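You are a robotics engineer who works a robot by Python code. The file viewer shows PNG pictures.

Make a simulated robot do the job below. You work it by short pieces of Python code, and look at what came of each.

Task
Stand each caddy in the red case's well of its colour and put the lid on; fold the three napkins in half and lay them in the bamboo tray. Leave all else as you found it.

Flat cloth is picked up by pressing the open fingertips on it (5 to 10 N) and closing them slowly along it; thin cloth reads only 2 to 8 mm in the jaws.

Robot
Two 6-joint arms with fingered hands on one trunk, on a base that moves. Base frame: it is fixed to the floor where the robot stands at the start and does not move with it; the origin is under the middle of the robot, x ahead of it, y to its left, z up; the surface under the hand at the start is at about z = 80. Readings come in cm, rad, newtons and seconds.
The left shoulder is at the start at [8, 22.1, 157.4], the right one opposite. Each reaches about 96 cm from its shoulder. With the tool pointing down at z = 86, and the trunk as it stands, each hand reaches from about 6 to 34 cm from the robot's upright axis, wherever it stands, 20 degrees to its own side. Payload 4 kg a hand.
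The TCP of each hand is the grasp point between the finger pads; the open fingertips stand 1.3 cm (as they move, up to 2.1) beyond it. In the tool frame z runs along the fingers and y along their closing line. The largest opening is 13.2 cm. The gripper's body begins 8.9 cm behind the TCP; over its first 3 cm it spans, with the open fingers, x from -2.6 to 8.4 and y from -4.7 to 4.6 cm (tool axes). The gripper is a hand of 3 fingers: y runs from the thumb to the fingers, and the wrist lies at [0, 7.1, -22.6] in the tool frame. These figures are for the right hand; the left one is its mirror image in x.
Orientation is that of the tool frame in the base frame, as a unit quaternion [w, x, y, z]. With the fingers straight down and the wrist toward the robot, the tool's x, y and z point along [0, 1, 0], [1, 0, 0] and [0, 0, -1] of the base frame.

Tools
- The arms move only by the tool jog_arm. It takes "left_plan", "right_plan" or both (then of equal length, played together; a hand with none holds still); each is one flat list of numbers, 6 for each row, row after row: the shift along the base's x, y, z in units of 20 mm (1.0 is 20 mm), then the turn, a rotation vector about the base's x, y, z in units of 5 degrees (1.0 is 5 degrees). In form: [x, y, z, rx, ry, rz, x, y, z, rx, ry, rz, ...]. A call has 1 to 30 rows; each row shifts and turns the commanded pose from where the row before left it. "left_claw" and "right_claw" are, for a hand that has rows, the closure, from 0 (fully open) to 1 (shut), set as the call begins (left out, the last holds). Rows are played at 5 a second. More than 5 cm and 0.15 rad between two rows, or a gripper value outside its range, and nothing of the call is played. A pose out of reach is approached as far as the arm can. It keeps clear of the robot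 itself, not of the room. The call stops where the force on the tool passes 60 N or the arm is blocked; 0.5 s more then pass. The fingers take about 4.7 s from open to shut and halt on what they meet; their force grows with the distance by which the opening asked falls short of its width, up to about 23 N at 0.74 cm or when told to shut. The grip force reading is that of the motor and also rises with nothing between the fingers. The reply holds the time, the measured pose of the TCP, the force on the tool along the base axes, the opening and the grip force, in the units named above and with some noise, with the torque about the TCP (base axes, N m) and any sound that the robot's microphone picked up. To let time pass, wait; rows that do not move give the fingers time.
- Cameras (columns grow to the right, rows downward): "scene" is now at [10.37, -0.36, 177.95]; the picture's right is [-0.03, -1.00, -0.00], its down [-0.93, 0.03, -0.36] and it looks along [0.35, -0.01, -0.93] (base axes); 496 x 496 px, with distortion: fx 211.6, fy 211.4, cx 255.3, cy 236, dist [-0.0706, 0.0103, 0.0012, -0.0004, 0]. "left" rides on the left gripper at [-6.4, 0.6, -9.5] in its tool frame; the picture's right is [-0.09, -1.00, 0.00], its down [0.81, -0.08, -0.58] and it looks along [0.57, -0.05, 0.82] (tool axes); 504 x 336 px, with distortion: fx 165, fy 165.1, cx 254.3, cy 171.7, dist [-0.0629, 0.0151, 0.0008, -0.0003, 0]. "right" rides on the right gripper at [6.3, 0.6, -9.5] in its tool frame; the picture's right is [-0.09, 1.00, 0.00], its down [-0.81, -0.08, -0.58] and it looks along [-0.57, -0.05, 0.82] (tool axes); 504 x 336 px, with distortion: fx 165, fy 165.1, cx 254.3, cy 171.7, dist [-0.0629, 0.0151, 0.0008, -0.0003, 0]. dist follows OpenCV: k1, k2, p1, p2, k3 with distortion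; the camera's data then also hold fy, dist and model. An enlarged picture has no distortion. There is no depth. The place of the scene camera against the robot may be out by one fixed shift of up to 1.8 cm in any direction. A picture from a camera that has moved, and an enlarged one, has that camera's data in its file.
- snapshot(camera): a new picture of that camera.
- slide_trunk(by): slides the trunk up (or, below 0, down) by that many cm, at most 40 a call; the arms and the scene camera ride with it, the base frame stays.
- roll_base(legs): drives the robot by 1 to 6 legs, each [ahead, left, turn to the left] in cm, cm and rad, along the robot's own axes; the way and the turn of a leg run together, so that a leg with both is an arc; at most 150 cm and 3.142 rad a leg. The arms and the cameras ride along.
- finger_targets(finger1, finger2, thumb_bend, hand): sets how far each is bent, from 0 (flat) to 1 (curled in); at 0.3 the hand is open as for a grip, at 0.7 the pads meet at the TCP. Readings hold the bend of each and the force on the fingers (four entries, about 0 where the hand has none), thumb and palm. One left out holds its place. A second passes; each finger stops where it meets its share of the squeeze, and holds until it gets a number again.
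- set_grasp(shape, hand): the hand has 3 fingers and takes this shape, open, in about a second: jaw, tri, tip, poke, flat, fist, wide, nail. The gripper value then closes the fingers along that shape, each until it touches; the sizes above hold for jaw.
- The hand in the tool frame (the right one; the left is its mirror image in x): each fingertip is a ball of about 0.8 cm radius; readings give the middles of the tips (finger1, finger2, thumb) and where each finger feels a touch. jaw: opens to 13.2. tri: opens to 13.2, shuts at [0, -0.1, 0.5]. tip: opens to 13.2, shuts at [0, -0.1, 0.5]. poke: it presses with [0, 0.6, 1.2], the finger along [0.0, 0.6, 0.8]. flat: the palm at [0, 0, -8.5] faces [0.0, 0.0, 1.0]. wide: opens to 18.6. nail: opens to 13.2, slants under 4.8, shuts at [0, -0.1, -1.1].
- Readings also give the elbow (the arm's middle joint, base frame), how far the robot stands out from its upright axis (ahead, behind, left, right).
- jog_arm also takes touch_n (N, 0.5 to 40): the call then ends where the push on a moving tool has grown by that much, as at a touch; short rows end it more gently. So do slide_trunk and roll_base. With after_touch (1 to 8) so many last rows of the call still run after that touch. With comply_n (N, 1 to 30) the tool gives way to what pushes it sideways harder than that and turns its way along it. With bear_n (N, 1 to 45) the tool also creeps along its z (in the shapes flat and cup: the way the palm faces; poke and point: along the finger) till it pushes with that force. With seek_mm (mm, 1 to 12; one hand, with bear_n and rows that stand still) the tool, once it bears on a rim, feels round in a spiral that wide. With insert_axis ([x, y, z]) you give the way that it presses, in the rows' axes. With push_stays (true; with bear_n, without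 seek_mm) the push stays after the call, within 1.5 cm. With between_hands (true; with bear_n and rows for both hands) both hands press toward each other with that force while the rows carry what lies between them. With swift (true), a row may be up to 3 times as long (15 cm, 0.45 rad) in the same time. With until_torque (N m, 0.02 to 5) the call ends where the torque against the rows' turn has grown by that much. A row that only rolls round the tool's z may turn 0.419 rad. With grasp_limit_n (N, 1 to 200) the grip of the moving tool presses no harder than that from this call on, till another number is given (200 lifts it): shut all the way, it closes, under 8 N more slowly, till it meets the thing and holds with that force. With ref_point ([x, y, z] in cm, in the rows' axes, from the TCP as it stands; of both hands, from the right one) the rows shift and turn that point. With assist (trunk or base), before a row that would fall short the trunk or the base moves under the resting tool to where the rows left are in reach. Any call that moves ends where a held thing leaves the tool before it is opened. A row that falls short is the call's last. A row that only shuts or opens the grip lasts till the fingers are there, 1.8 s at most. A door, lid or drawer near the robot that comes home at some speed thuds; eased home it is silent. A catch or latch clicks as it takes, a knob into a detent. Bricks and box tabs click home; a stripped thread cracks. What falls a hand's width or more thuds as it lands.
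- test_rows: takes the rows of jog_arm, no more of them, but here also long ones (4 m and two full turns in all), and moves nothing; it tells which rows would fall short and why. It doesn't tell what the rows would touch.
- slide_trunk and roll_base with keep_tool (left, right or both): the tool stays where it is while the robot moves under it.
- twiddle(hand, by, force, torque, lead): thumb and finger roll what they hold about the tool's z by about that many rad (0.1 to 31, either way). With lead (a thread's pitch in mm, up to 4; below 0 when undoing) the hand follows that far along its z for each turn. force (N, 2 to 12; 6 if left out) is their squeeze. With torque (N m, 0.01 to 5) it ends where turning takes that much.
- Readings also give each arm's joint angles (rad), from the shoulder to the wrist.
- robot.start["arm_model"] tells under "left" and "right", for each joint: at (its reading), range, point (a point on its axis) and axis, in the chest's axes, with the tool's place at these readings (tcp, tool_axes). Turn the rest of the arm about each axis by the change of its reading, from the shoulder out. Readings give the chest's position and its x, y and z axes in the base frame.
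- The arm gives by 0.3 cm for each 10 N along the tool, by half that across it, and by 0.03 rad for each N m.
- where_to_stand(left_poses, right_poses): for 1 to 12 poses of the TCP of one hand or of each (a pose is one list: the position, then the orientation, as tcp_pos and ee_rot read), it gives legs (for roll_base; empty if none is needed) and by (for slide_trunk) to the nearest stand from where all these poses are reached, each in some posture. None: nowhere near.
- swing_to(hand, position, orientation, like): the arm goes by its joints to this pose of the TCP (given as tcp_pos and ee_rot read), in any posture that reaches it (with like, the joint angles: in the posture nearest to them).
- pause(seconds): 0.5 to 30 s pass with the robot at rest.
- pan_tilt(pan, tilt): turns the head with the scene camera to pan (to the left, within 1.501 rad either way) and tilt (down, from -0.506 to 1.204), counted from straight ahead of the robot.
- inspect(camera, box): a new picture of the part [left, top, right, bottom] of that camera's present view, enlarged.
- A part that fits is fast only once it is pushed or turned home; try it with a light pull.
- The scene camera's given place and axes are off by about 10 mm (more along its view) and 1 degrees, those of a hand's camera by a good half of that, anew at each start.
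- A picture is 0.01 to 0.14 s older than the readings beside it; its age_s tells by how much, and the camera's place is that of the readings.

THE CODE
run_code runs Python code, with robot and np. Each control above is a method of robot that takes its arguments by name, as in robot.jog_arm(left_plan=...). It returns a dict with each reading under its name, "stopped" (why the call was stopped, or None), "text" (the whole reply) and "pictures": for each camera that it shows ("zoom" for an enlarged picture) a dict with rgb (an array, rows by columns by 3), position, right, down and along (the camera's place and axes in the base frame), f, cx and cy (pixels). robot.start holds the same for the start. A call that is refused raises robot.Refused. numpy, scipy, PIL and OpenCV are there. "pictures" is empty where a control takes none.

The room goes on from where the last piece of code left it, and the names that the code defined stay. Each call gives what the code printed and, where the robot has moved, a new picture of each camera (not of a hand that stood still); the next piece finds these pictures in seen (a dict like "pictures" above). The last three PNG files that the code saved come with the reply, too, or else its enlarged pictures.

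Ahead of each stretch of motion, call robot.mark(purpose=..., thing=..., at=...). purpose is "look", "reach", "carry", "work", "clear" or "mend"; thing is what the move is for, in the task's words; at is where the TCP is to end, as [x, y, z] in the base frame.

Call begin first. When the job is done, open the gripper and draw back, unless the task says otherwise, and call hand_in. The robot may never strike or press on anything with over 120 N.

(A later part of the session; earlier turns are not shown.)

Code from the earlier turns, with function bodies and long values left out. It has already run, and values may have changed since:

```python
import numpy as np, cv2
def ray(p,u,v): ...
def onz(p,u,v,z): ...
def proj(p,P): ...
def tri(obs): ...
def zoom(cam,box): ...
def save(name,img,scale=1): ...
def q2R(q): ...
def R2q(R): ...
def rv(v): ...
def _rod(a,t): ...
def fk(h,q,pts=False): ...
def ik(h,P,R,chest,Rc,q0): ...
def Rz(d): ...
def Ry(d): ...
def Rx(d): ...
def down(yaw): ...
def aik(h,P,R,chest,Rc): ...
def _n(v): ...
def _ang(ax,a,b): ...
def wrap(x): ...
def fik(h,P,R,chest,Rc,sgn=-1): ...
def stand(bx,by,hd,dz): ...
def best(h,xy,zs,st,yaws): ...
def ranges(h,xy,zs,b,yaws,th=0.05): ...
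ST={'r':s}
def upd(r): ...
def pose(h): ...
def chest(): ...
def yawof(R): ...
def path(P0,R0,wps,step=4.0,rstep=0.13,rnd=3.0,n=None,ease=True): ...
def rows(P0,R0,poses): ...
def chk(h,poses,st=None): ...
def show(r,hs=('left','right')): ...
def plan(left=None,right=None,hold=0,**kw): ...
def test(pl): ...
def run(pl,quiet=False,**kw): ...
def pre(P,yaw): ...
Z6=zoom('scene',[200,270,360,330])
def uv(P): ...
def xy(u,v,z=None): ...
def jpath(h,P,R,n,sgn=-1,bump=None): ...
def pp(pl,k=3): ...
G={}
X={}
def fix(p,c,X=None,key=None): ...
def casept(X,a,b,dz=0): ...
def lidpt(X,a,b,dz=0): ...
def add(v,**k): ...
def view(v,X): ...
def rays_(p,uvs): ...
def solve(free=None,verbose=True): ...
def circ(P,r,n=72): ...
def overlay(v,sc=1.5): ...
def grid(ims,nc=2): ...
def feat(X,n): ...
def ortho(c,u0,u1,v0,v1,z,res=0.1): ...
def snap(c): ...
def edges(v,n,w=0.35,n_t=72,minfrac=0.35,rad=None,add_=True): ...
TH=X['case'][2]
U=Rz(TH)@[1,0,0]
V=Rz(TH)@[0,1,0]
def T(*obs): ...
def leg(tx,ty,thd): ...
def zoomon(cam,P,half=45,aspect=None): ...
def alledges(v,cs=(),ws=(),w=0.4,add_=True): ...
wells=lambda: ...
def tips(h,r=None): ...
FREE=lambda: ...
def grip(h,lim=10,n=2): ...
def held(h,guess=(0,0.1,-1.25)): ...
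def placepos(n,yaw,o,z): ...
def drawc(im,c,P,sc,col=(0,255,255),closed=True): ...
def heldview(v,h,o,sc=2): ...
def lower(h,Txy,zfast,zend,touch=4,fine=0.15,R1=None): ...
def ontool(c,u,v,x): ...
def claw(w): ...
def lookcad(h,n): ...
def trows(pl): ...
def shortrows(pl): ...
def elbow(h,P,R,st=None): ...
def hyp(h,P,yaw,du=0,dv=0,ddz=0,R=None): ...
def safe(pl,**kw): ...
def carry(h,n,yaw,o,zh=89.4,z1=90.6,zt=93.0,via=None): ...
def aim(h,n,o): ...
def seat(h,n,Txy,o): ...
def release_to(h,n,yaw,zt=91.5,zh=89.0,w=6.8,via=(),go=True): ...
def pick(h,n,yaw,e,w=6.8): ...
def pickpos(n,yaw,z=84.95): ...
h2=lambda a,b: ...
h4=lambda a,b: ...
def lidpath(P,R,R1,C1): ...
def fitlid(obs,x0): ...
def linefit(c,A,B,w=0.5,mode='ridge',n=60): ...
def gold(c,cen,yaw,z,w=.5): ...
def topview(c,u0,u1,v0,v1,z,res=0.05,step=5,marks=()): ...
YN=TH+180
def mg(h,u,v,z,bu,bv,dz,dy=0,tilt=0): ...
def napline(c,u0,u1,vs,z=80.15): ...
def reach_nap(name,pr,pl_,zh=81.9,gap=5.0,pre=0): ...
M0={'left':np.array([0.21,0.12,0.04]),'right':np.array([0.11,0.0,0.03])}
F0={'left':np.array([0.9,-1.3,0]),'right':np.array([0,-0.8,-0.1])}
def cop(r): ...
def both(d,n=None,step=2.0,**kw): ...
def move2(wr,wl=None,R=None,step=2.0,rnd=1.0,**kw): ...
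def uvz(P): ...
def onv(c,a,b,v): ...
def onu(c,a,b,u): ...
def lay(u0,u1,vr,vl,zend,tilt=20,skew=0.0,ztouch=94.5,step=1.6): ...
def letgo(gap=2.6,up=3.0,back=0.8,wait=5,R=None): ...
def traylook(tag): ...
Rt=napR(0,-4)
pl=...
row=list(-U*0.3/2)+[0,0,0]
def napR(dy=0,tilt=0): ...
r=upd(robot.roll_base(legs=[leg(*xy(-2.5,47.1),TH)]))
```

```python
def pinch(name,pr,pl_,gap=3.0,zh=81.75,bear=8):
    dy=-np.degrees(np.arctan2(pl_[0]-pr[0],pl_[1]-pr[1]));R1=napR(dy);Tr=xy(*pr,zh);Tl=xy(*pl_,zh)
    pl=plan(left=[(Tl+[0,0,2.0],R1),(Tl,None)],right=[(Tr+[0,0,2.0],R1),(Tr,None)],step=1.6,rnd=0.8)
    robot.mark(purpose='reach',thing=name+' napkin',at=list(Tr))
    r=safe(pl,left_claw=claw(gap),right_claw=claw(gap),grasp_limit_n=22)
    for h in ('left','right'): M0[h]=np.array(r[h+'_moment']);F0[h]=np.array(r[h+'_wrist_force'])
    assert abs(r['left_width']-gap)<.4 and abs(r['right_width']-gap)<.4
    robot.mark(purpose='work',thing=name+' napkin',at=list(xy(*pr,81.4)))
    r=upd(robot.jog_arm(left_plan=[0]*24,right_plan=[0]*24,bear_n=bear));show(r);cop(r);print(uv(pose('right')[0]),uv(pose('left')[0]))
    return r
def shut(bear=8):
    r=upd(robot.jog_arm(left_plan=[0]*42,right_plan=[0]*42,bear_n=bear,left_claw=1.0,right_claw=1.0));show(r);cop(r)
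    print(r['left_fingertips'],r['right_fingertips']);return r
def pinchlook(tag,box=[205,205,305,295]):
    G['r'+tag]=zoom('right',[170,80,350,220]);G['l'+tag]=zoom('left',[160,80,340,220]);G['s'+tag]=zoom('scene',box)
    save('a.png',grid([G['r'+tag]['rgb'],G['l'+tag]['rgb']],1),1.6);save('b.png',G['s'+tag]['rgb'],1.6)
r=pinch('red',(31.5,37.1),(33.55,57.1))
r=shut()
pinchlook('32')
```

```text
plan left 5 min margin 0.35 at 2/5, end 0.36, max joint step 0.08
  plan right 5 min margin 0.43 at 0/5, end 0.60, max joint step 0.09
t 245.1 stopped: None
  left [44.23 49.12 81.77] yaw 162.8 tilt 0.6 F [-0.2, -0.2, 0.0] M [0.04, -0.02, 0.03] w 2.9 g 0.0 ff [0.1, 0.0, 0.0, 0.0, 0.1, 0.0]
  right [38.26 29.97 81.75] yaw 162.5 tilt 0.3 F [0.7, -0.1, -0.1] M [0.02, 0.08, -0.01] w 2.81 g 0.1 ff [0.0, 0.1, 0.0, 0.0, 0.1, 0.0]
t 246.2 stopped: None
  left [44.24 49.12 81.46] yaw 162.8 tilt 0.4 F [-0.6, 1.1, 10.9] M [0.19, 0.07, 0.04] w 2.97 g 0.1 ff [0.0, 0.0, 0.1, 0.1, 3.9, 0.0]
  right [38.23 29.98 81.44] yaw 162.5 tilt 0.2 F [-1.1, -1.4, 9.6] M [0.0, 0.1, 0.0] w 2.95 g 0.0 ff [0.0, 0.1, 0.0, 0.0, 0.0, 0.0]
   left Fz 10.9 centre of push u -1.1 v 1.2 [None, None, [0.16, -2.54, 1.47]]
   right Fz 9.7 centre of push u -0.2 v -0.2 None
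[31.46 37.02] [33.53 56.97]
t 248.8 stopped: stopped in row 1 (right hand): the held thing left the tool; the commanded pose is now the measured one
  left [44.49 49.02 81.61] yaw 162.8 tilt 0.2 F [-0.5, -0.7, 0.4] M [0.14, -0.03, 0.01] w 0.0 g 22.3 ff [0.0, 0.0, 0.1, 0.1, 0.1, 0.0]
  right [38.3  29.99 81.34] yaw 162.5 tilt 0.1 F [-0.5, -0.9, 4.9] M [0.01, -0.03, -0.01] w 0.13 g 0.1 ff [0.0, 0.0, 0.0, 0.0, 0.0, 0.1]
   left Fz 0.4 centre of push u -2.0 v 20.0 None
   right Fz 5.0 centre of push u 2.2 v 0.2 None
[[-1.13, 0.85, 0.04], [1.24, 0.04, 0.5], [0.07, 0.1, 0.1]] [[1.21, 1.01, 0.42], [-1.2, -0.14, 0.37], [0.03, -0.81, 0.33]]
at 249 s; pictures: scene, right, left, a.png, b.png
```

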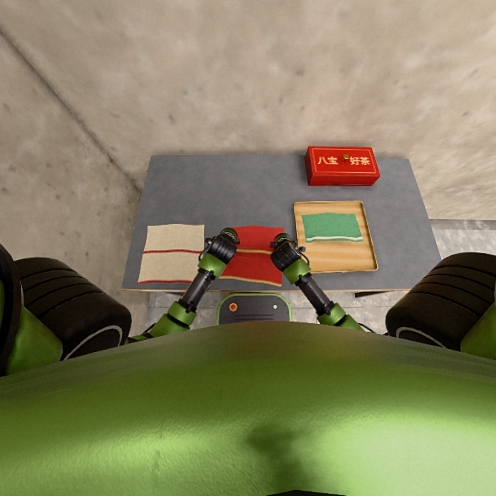

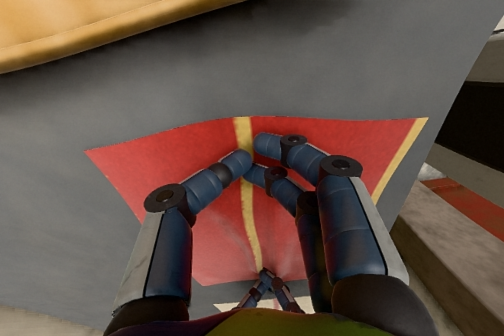

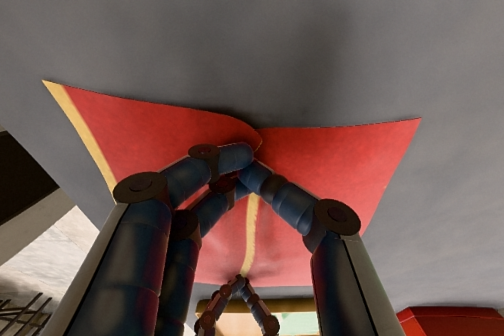

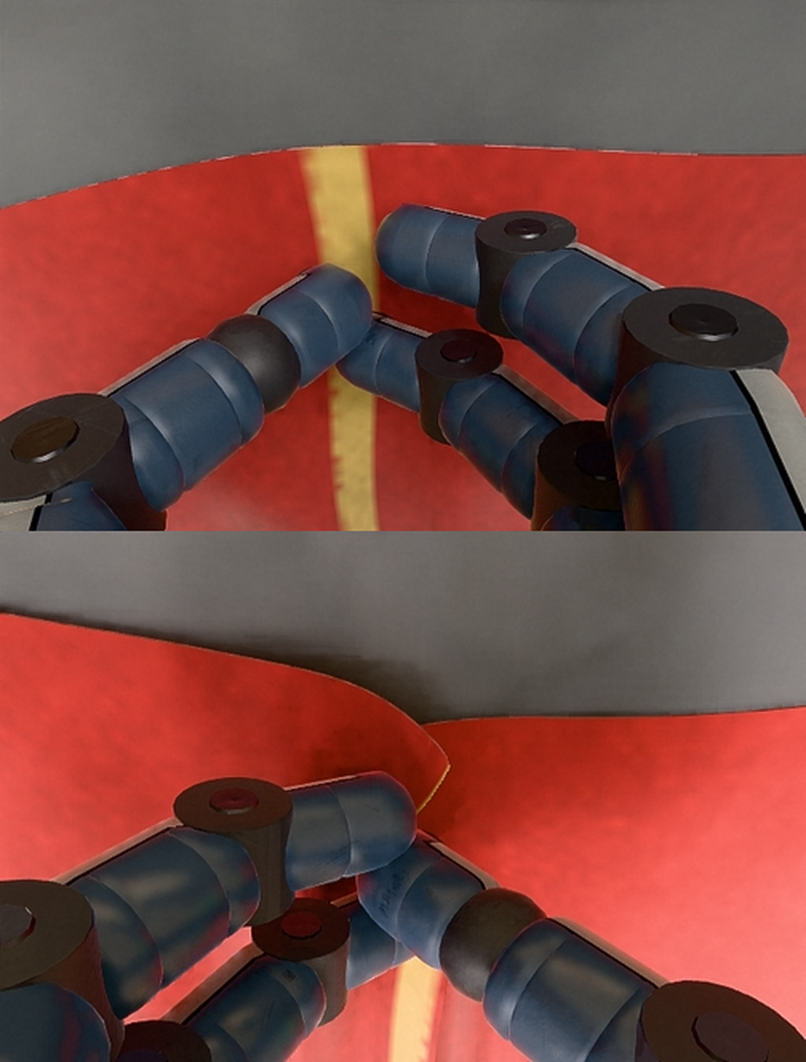

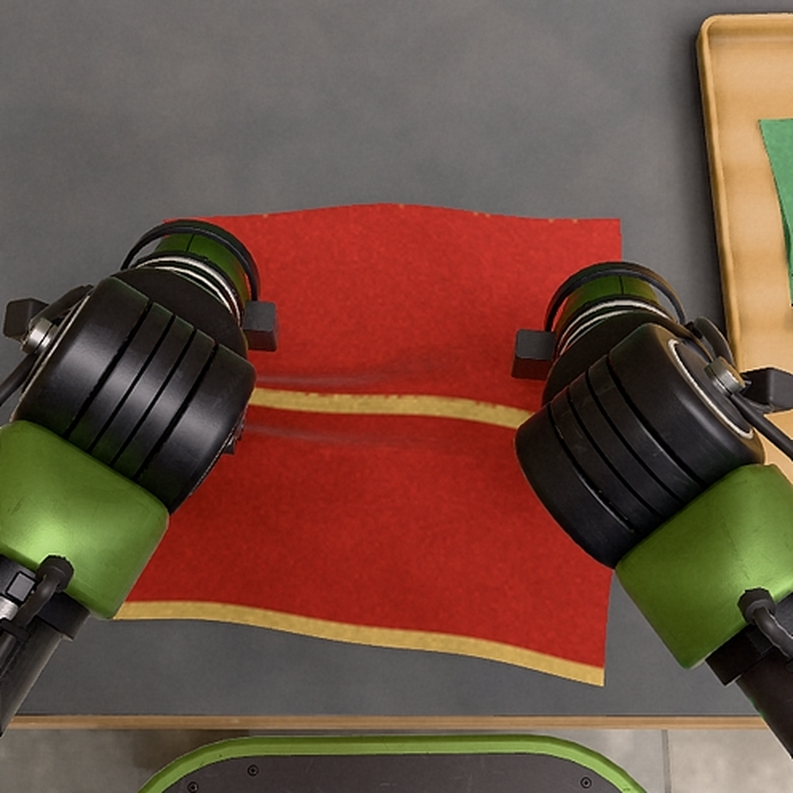

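```python
def repinch(h,p,gap,dy,bear=7):
    R1=napR(dy);P,R=pose(h);Tp=xy(*p,82.3)
    ps=[(np.r_[P[:2],82.1],R),(np.r_[P[:2],82.4],R)]
    run({h:ps},quiet=True)
    r=run({h:[(Tp,R1)]*6+[(Tp-[0,0,0.3],R1),(Tp-[0,0,0.55],R1)]},**{h+'_claw':claw(gap)})
    assert abs(r[h+'_width']-gap)<.4
    M0[h]=np.array(r[h+'_moment']);F0[h]=np.array(r[h+'_wrist_force'])
    r=upd(robot.jog_arm(**{h+'_plan':[0]*24},bear_n=bear));show(r,[h]);cop(r)
    r=upd(robot.jog_arm(**{h+'_plan':[0]*42,h+'_claw':1.0},bear_n=bear));show(r,[h]);print(r[h+'_fingertips']);return r
G['r32f']=snap('right');print(napline(view('r32f',X),17.5,49,(34.6,35.2,40)))
robot.mark(purpose='mend',thing='red napkin',at=list(xy(31.5,37.1,81.4)))
r=repinch('right',(31.55,37.2),4.0,-7)
pinchlook('33')
```

```text
[(34.6, array([28.7 , 29.1 , 31.12, 32.22, 44.44])), (35.2, array([26.54, 31.18, 32.28, 44.48])), (40, array([19.18, 20.12, 22.58, 23.84, 24.28, 25.54, 26.24, 27.74, 29.  , 30.88, 32.04, 33.1 , 34.78, 37.48, 38.26, 39.68, 41.48, 42.68, 44.62]))]
t 252.4 stopped: None
  right [38.36 30.09 81.81] yaw 161.4 tilt 0.3 F [-0.1, -0.7, 0.4] M [0.09, -0.02, 0.01] w 3.83 g 0.0 ff [0.1, 0.1, 0.1, 0.0, 0.1, 0.0]
t 253.6 stopped: None
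  right [38.34 30.09 81.45] yaw 161.6 tilt 0.4 F [-0.4, -1.5, 8.7] M [0.01, -0.04, 0.02] w 3.96 g 0.1 ff [0.0, 0.1, 0.1, 0.0, 0.0, 0.1]
   left Fz 0.7 centre of push u 6.7 v 17.4 None
   right Fz 8.3 centre of push u 0.4 v -0.9 None
t 257.6 stopped: None
  right [38.26 30.2  81.24] yaw 161.4 tilt 0.8 F [-1.6, 1.1, 8.1] M [0.07, 0.15, 0.0] w 0.7 g 22.1 ff [0.0, 0.0, 0.0, 0.0, 0.1, 0.0]
[[1.18, 1.59, 0.23], [-1.25, 1.51, 0.31], [0.04, 0.68, -0.16]]
at 258 s; pictures: scene, right, a.png, b.png
```

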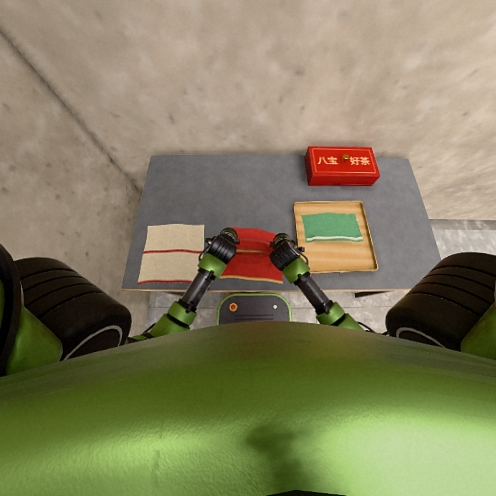

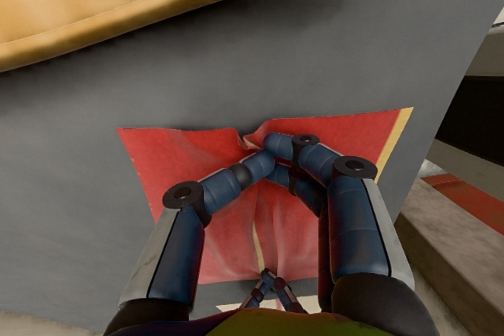

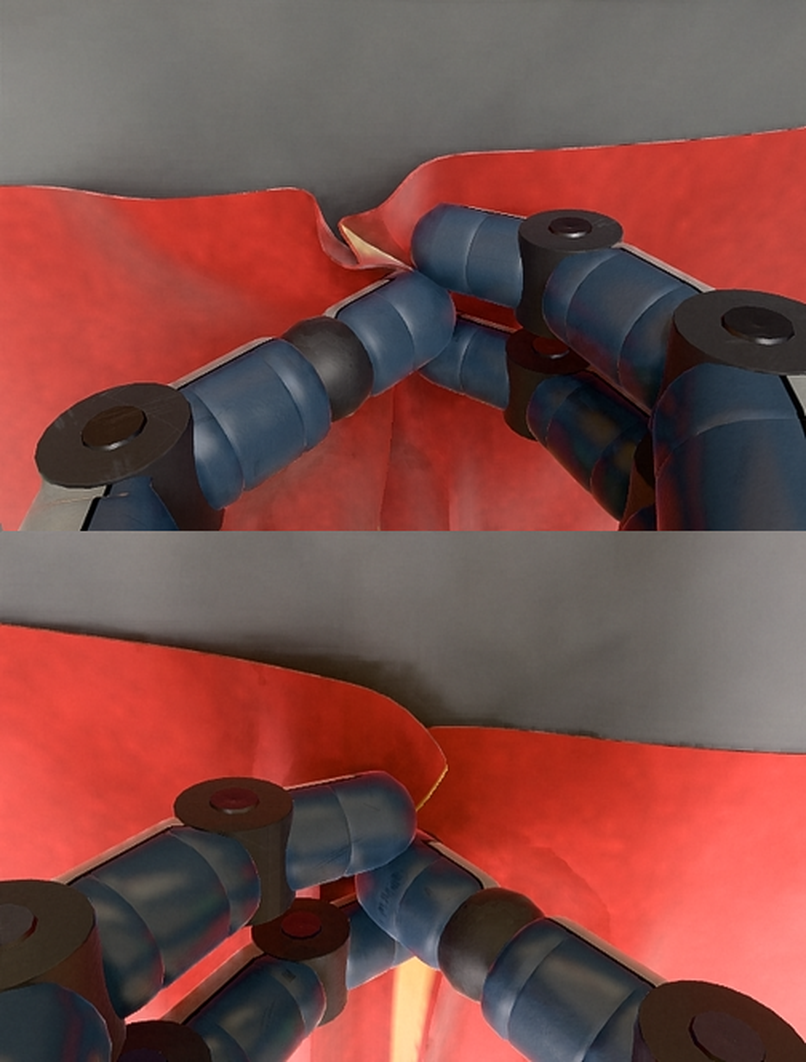

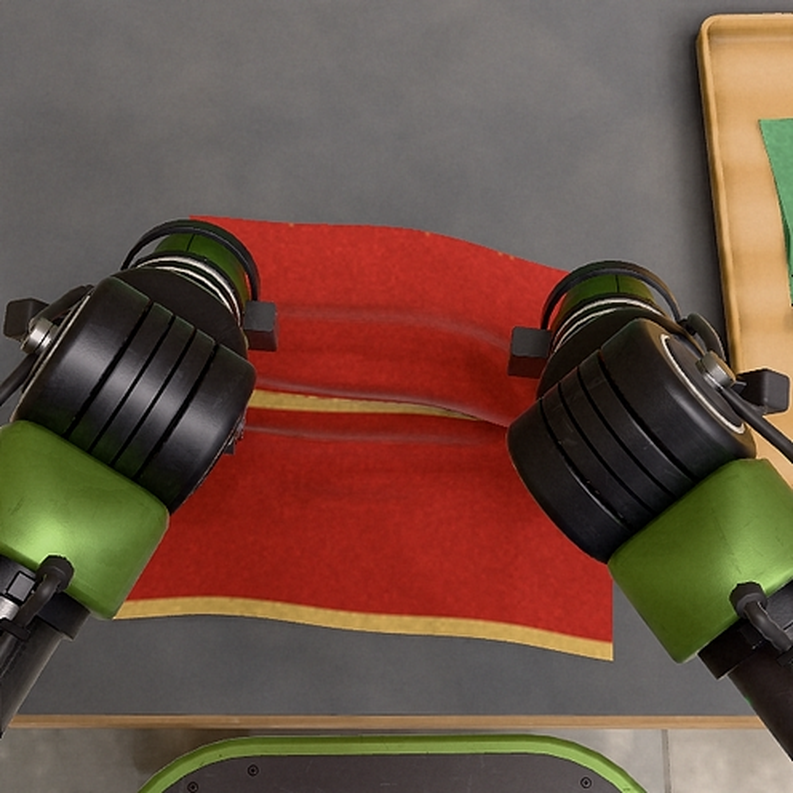

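```python
G['r33f']=snap('right');G['l33f']=snap('left')
print('right end',uv(onz(view('r33f',X),117,128,80.15)),uv(onz(view('r33f',X),413,107,80.15)),'tips',[uv(t) for t in tips('right')])
robot.mark(purpose='work',thing='red napkin',at=list(xy(38,37.1,97)))
r=move2([(31.7,37.2,88),(33,37.2,94.5),(40,37.1,97)],[(33.3,57,88),(33.2,57.1,94.5),(39.3,57.2,97)],R=napR(0),step=1.8,rnd=2.0)
print(r['left_fingertips'],r['right_fingertips'])
def hanglook(tag,box):
    G['s'+tag]=zoom('scene',box);G['r'+tag]=zoom('right',[205,70,315,180]);G['l'+tag]=zoom('left',[205,70,315,180])
    save('a.png',G['s'+tag]['rgb'],1.6);save('b.png',grid([G['r'+tag]['rgb'],G['l'+tag]['rgb']],1),1.6)
hanglook('34',[205,190,305,280])
```

```text
right end [40.16 33.06] [19.65 36.  ] tips [array([29.72, 36.26]), array([30.1 , 38.66]), array([30.77, 37.28])]
  plan left 15 min margin 0.24 at 14/15, end 0.24, max joint step 0.06
  plan right 15 min margin 0.21 at 14/15, end 0.21, max joint step 0.06
t 261.0 stopped: None
  left [50.   48.14 96.96] yaw 168.2 tilt 0.4 F [0.1, -1.3, -1.2] M [0.13, 0.0, 0.03] w 0.0 g 22.5 ff [0.1, 0.0, 0.1, 0.0, 0.1, 0.0]
  right [46.67 28.29 96.69] yaw 168.4 tilt 0.2 F [-0.1, 0.0, -0.4] M [0.07, -0.07, 0.01] w 0.5 g 22.0 ff [0.0, 0.0, 0.1, 0.0, 0.0, 0.1]
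[[-1.17, 0.76, 0.13], [1.23, 0.08, 0.59], [0.07, 0.1, 0.1]] [[1.23, 1.41, 0.31], [-1.19, 1.37, 0.32], [0.04, 0.68, -0.16]]
at 262 s; pictures: scene, right, left, a.png, b.png
```

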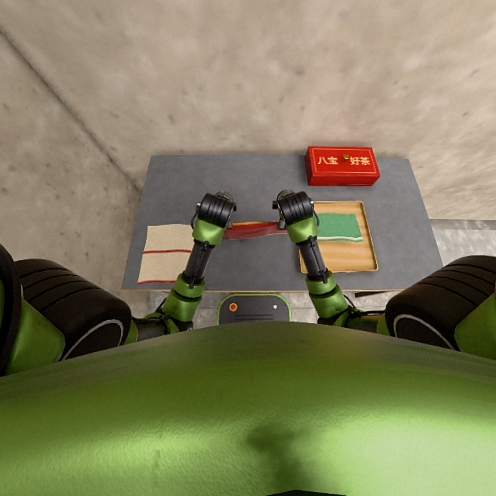

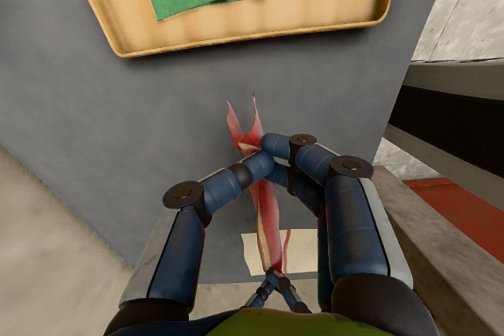

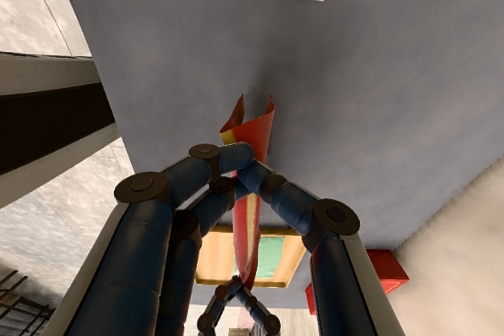

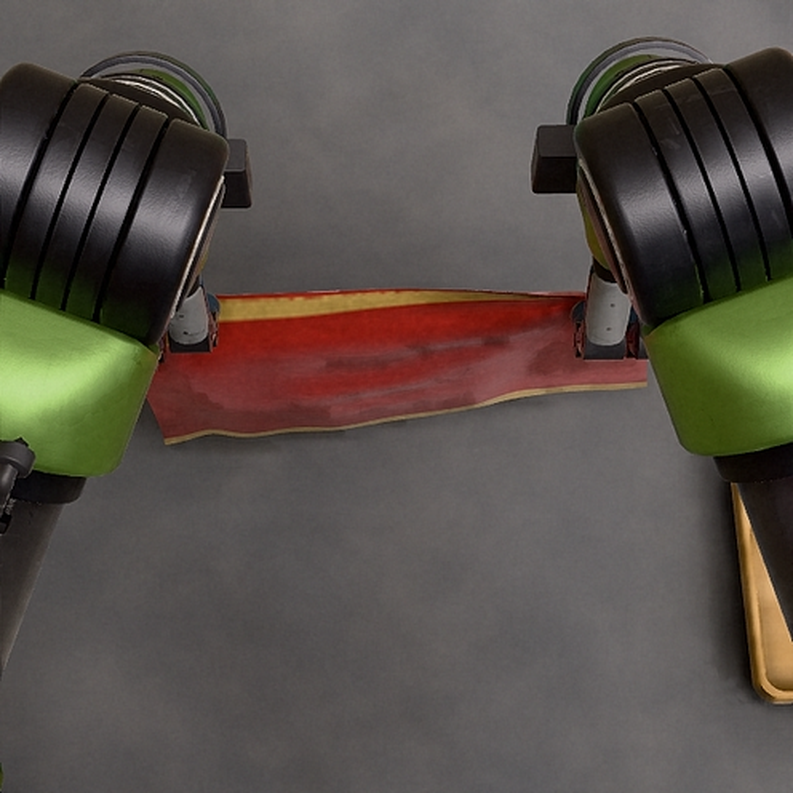

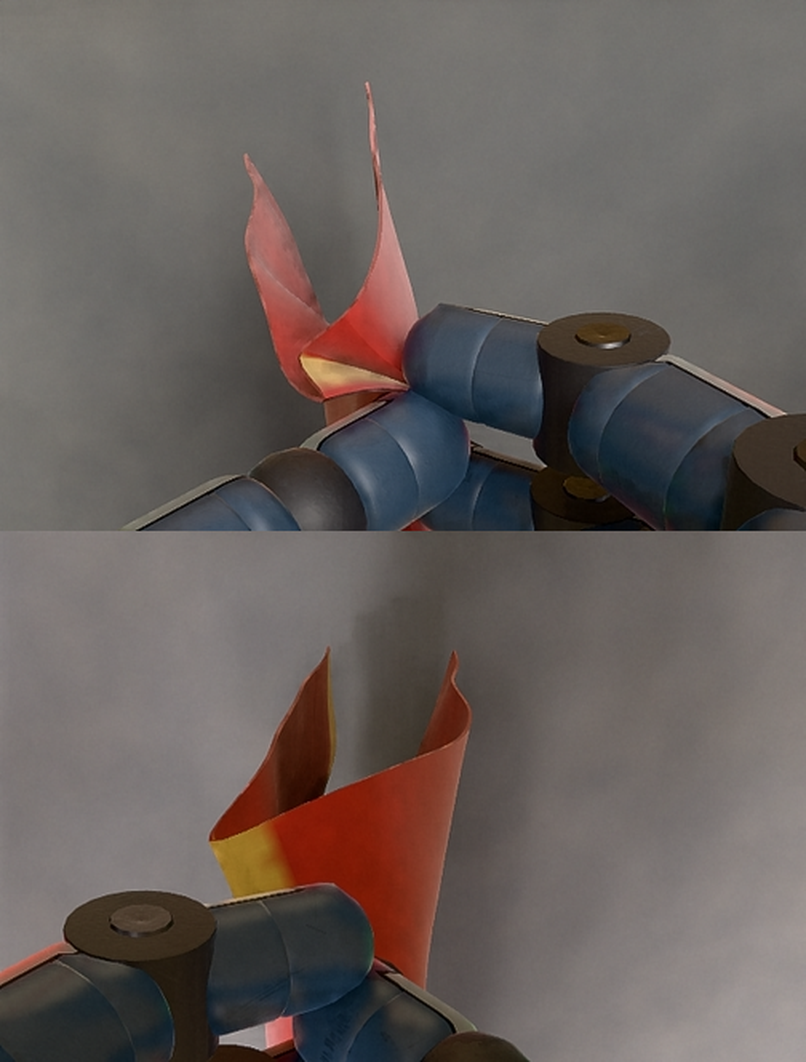

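```python
k=1.6
for nm,o_ in dict(NL=[('s34',166/k,444/k),('l34',328/k,117/k)],NR=[('s34',647/k,387/k),('r34',367/k,83/k)]).items():
    P,e=T(*o_);print(nm,uvz(P),e)
for v in (59,59.5,60,60.5): print('FL',onv(view('l34',X),455/k,121/k,v),'stripe',onv(view('l34',X),210/k,307/k,v),'knee',onv(view('l34',X),468/k,205/k,v))
for v in (34,34.5,35): print('FR',onv(view('r34',X),246/k,154/k,v),'stripe',onv(view('r34',X),300/k,356/k,v))
print([uvz(t) for t in tips('left')],[uvz(t) for t in tips('right')])
G['r34b']=zoom('right',[225,170,315,300]);G['l34b']=zoom('left',[205,180,295,305])
save('a.png',grid([G['r34b']['rgb'],G['l34b']['rgb']],1),1.8)
```

```text
NL [37.88 59.26 81.73] [0.11, 0.11]
NR [39.52 33.65 85.22] [0.03, 0.03]
FL [41.79 59.   79.28] stripe [37.08 59.   95.55] knee [41.27 59.   89.  ]
FL [41.46 59.5  82.39] stripe [37.31 59.5  96.74] knee [41.01 59.5  90.96]
FL [41.13 60.   85.49] stripe [37.54 60.   97.93] knee [40.74 60.   92.92]
FL [40.8 60.5 88.6] stripe [37.76 60.5  99.12] knee [40.47 60.5  94.88]
FR [41.98 34.   90.63] stripe [ 40.33  34.   100.08]
FR [42.39 34.5  88.  ] stripe [40.47 34.5  98.99]
FR [42.8  35.   85.36] stripe [40.61 35.   97.9 ]
[array([38.61, 58.34, 96.84]), array([39.28, 55.94, 96.37]), array([39.26, 57.1 , 96.86])] [array([38.66, 35.82, 96.38]), array([38.7 , 38.24, 96.37]), array([39.39, 37.01, 96.85])]
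at 262 s; pictures: a.png
```

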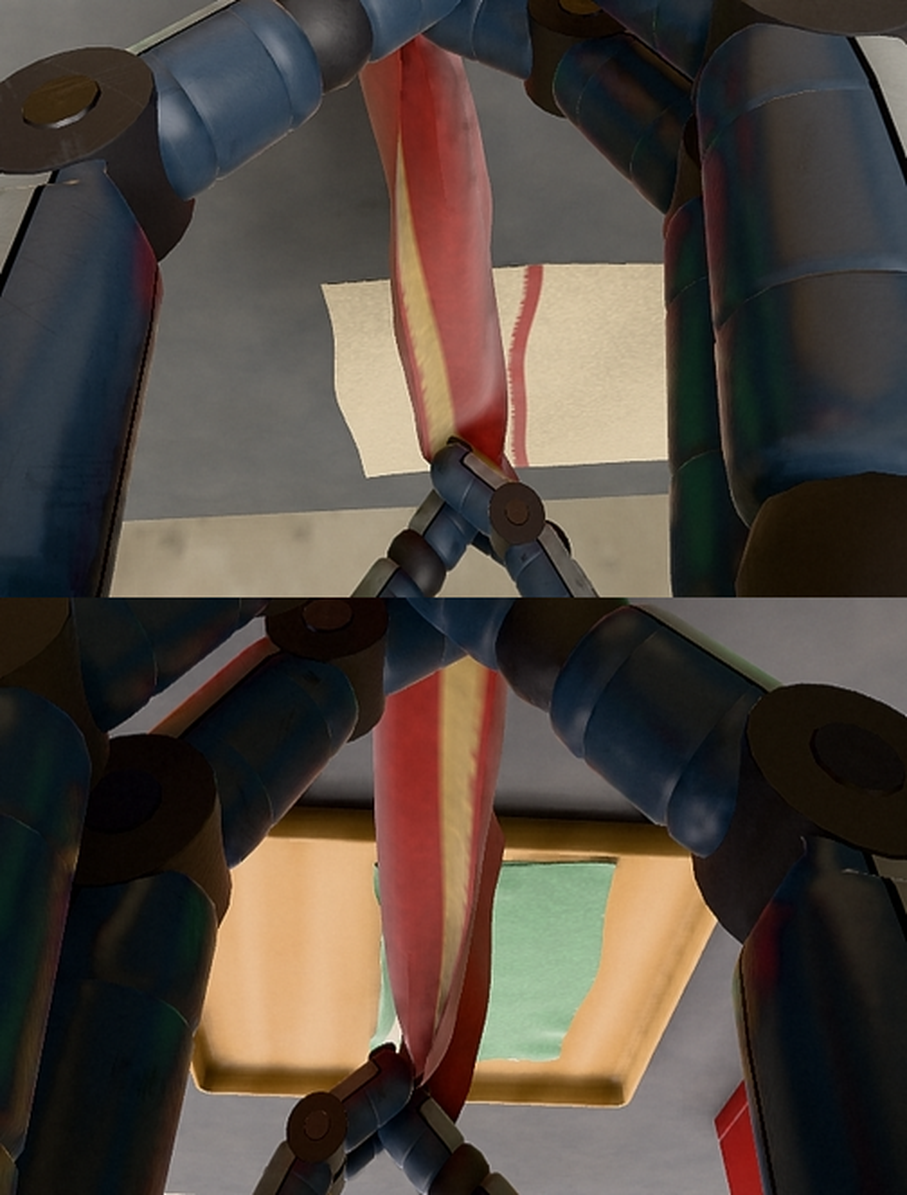

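```python
robot.mark(purpose='carry',thing='red napkin',at=list(xy(28.6,2.1,82.6)))
r=move2([(44.2,37.1,97.3)],[(43.3,57.2,98.6)],step=1.5)
r=upd(robot.roll_base(legs=[leg(*xy(-2.5,12.2),TH)]));show(r);print(uv(np.array(r['robot x, y, heading'][:2])),uv(pose('right')[0]),uv(pose('left')[0]))
def w(v,s_,zt): return [(xy(42+s_,v,zt),napR(0)),(xy(30.3+s_,v,83.7),napR(0,8)),(xy(27.9+s_,v,82.6),napR(0,8))]
pl=plan(right=w(2.3,0.7,94.6),left=w(22.4,-0.3,95.6),step=1.6,rnd=1.5,rstep=0.1);print(trows(pl),chk('right',pl['right']),chk('left',pl['left']))
G['s35']=zoom('scene',[200,170,310,290]);save('a.png',G['s35']['rgb'],1.6)
```

```text
plan left 4 min margin 0.18 at 3/4, end 0.18, max joint step 0.04
  plan right 4 min margin 0.17 at 3/4, end 0.17, max joint step 0.03
t 264.0 stopped: None
  left [53.86 47.42 98.6 ] yaw 168.2 tilt 0.4 F [0.1, -1.3, -0.9] M [0.12, 0.0, 0.02] w 0.0 g 22.1 ff [0.0, 0.0, 0.0, 0.0, 0.0, 0.0]
  right [50.77 27.51 97.32] yaw 168.3 tilt 0.2 F [-0.2, 0.8, -0.3] M [-0.03, -0.06, -0.01] w 0.5 g 22.3 ff [0.1, 0.0, 0.1, 0.0, 0.1, 0.0]
t 266.8 stopped: None
  left [46.65 13.4  98.56] yaw 168.2 tilt 0.4 F [0.7, -1.8, -0.6] M [0.21, 0.1, 0.04] w 0.0 g 22.2 ff [0.0, 0.1, 0.1, 0.0, 0.0, 0.1]
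  right [43.57 -6.49 97.33] yaw 168.4 tilt 0.3 F [0.0, 0.4, -0.3] M [0.04, -0.05, 0.01] w 0.5 g 22.1 ff [0.0, 0.0, 0.0, 0.1, 0.0, 0.1]
[-2.57 11.99] [43.99  2.35] [43.03 22.46]
ok ('min margin 0.18 at 0/18, end 0.53, max joint step 0.07', array([-0.72, -0.54,  0.  ,  2.04, -0.65, -0.92, -2.18])) ('min margin 0.18 at 0/18, end 0.52, max joint step 0.08', array([-0.78, -0.55,  0.  ,  2.04, -0.69, -0.97, -2.11]))
at 268 s; pictures: scene, right, left, a.png
```

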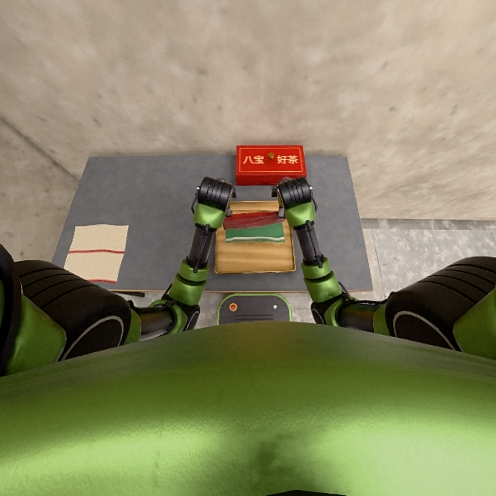

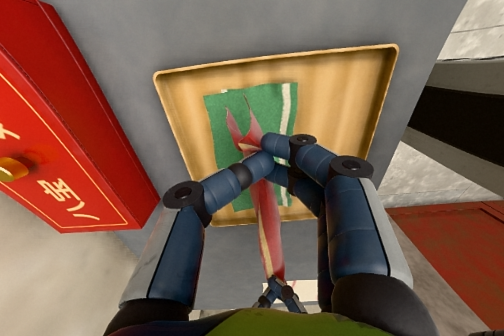

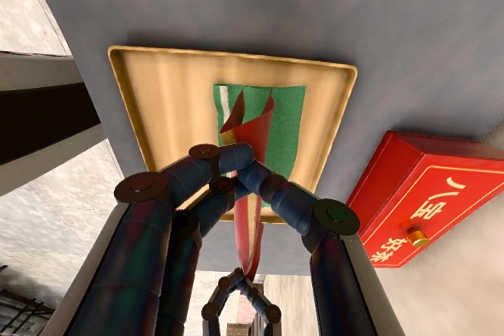

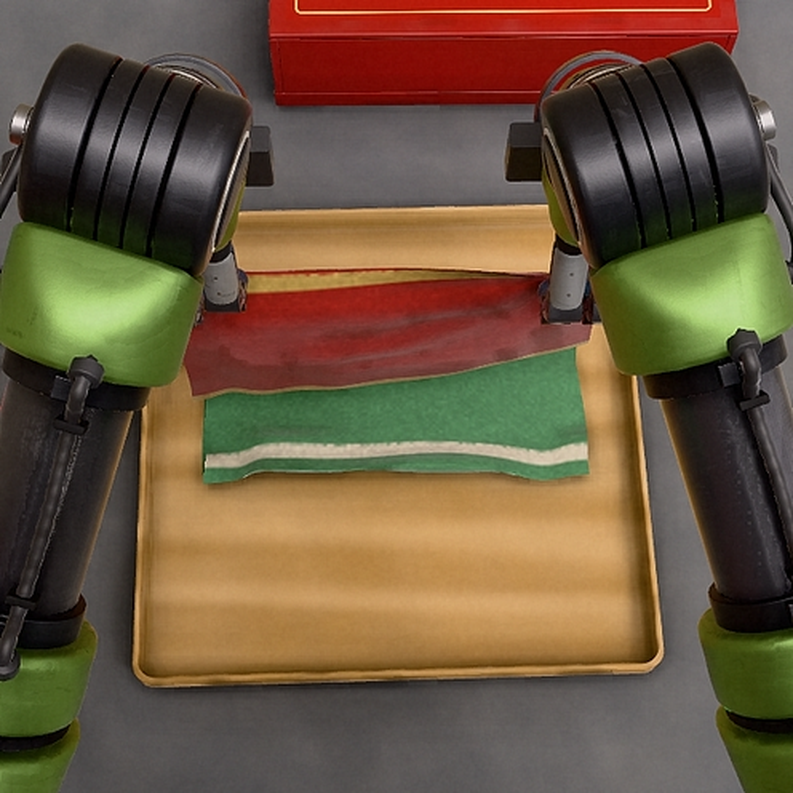

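```python
r=run(pl)
traylook('36')
G['r36']=zoom('right',[60,40,400,290]);G['l36']=zoom('left',[110,40,450,290]);save('b.png',grid([G['r36']['rgb'],G['l36']['rgb']],1),1.8)
```

```text
t 271.5 stopped: None
  left [31.42 16.22 82.65] yaw 168.5 tilt 7.5 F [0.8, -2.2, 0.1] M [0.31, 0.12, 0.1] w 0.0 g 22.4 ff [0.0, 0.0, 0.1, 0.0, 0.0, 0.1]
  right [28.34 -3.66 82.68] yaw 168.7 tilt 7.5 F [0.1, 0.4, -0.6] M [-0.04, -0.03, 0.01] w 0.5 g 21.9 ff [0.1, 0.1, 0.0, 0.1, 0.0, 0.0]
at 272 s; pictures: scene, right, left, a.png, b.png
```

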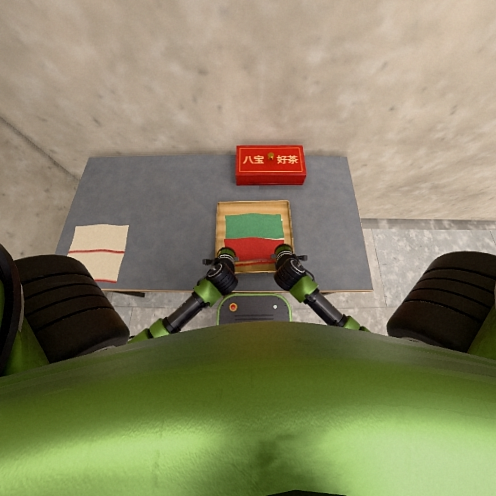

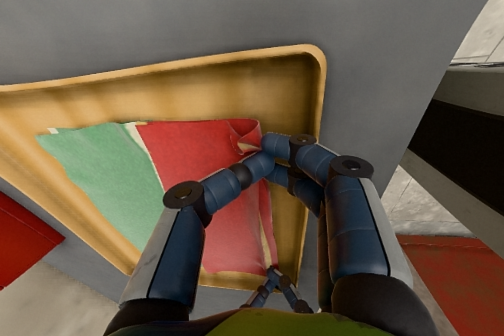

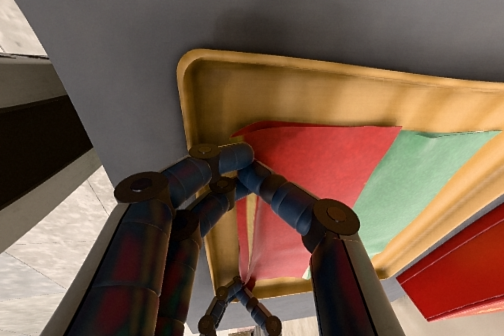

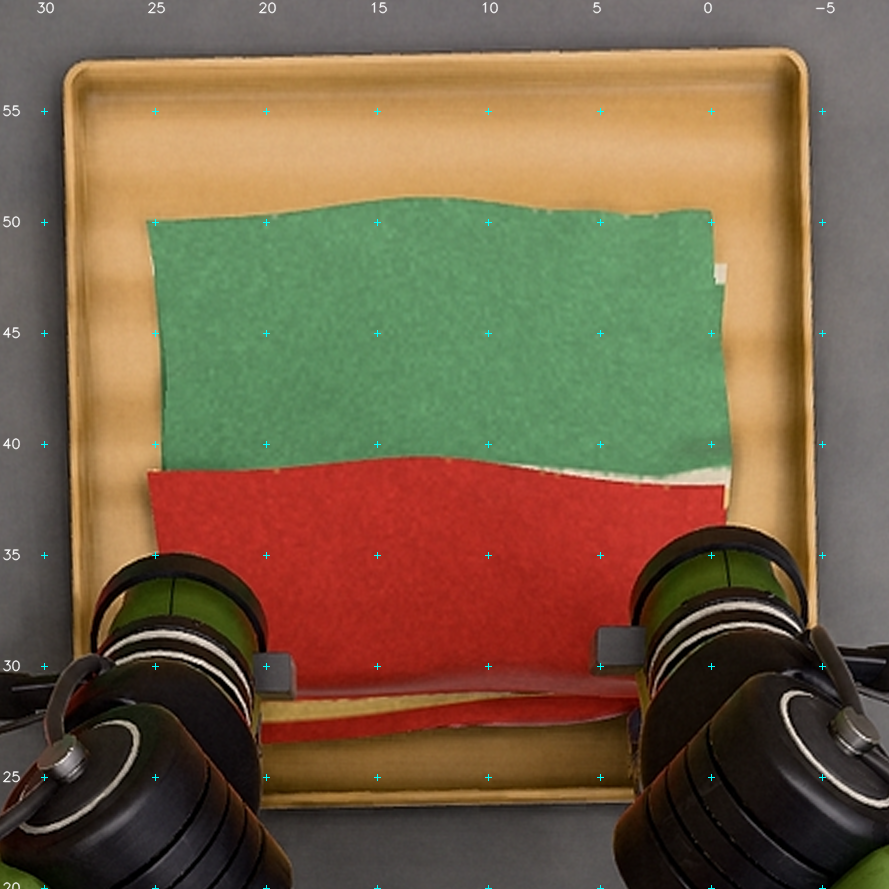

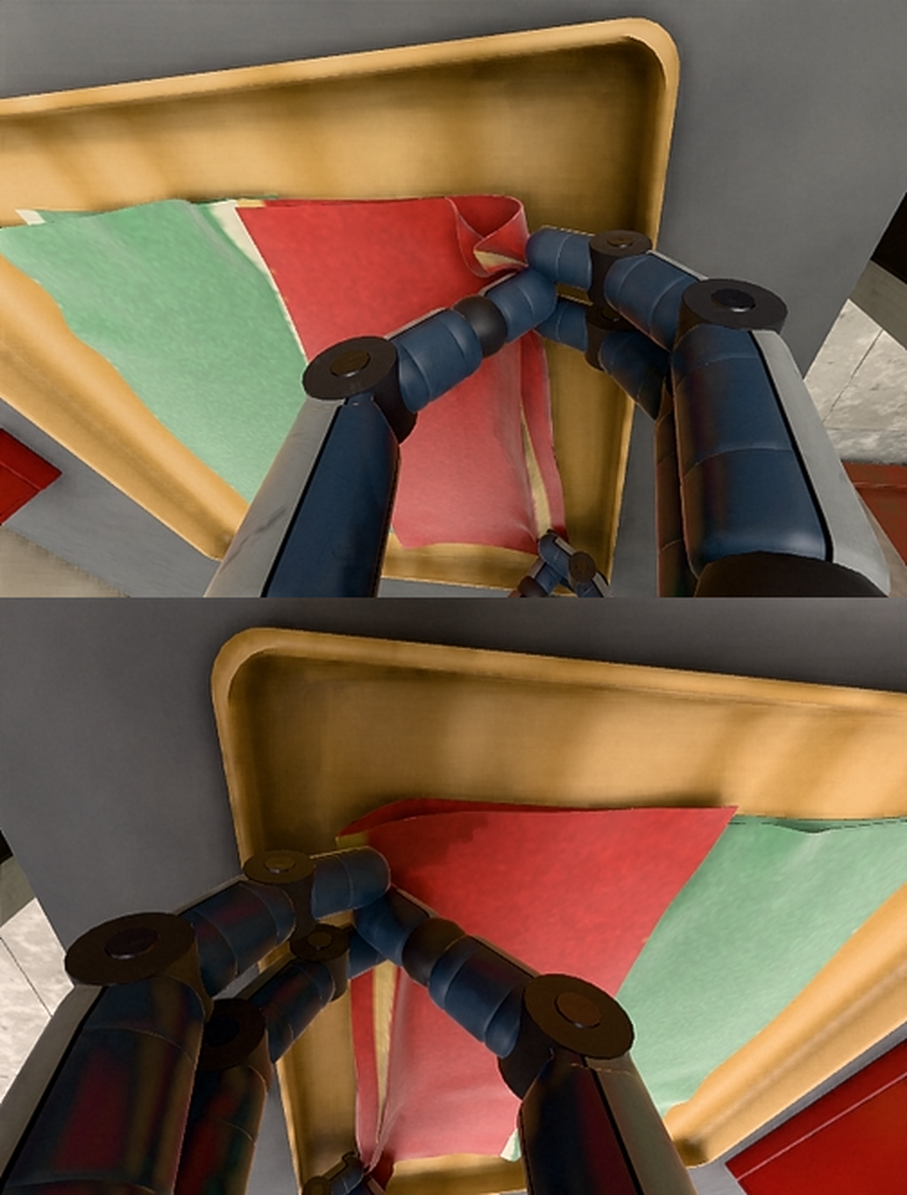

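```python
robot.mark(purpose='clear',thing='red napkin',at=list(pose('right')[0]+[0,0,4]))
r=letgo(gap=2.8,up=4.5,back=0.3)
traylook('37')
G['r37']=zoom('right',[100,50,380,270]);G['l37']=zoom('left',[130,50,410,270]);save('b.png',grid([G['r37']['rgb'],G['l37']['rgb']],1),1.8)
```

```text
t 274.9 stopped: None
  left [31.1  16.25 87.11] yaw 168.4 tilt 7.4 F [0.0, -0.9, -0.8] M [0.15, -0.05, 0.04] w 2.57 g 0.0 ff [0.0, 0.0, 0.0, 0.1, 0.0, 0.0]
  right [28.06 -3.59 87.12] yaw 168.7 tilt 7.4 F [-0.1, -0.1, -0.3] M [0.01, -0.06, -0.01] w 2.65 g 0.1 ff [0.0, 0.0, 0.1, 0.1, 0.1, 0.0]
at 275 s; pictures: scene, right, left, a.png, b.png
```

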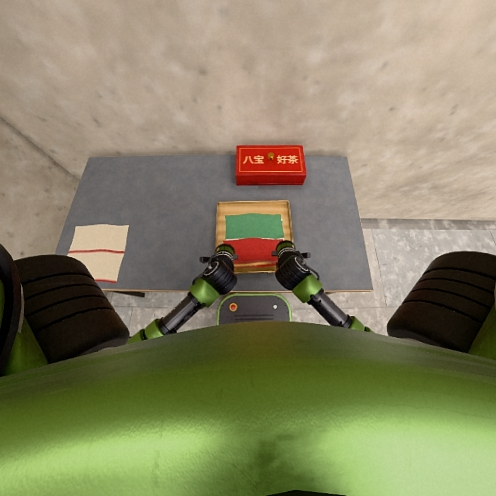

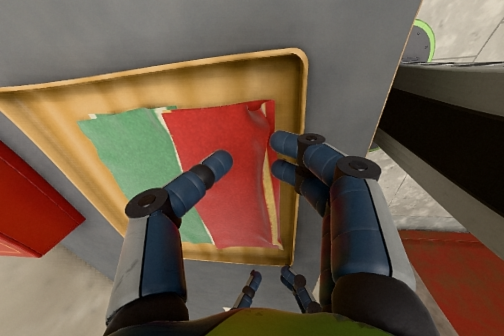

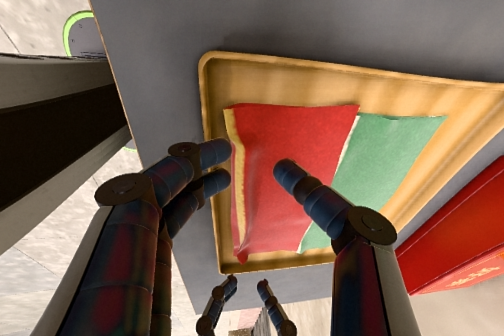

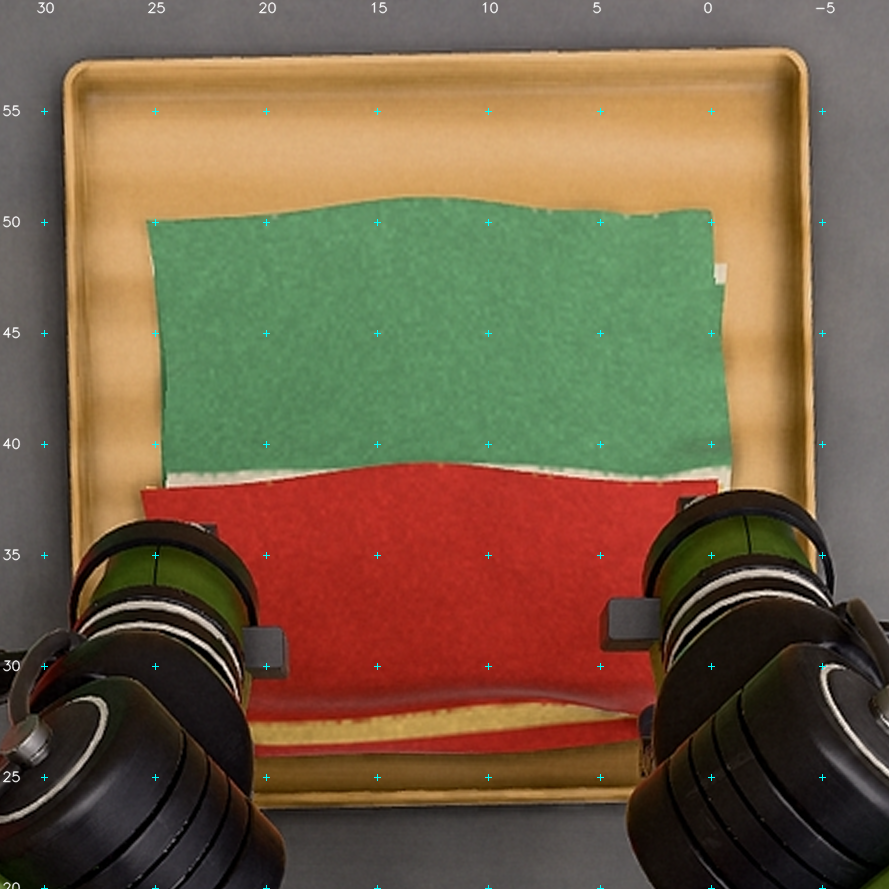

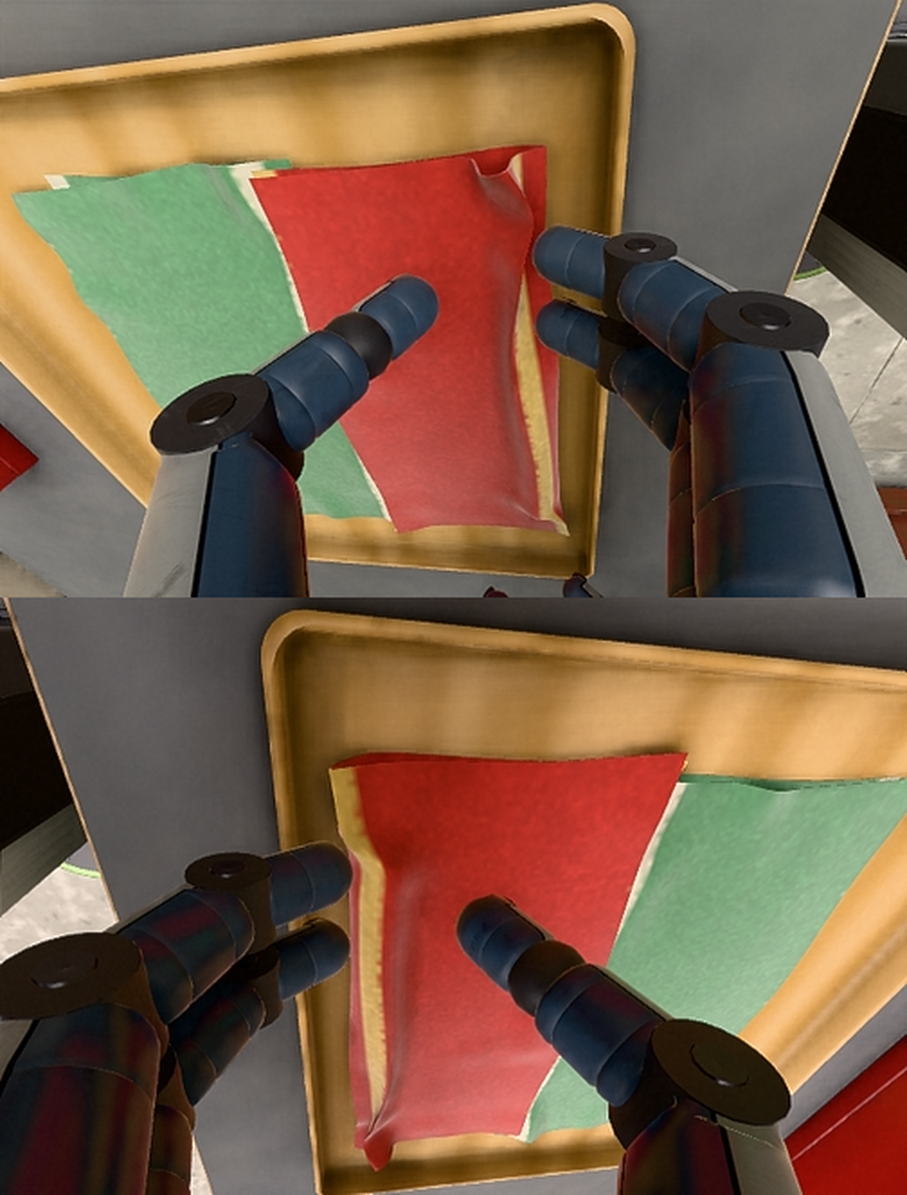

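```python
G['s38_b']=zoom('scene',[205,280,305,335]);G['s38_f']=zoom('scene',[100,270,170,320]);G['s38']=snap('scene');G['r38']=snap('right');G['l38']=snap('left')
save('a.png',np.hstack([G['s38_b']['rgb'],G['s38_f']['rgb']]),1.4)
save('b.png',grid([G['r25']['rgb'],G['r33f']['rgb'],G['r17']['rgb'],G['r31']['rgb']],2),1.2)
G['s0_b']=Z6;save('c.png',Z6['rgb'],1.4)
print(ST['r']['stands out'])
```

```text
[37.0, 29.0, 42.0, 41.0]
at 275 s; pictures: a.png, b.png, c.png
```

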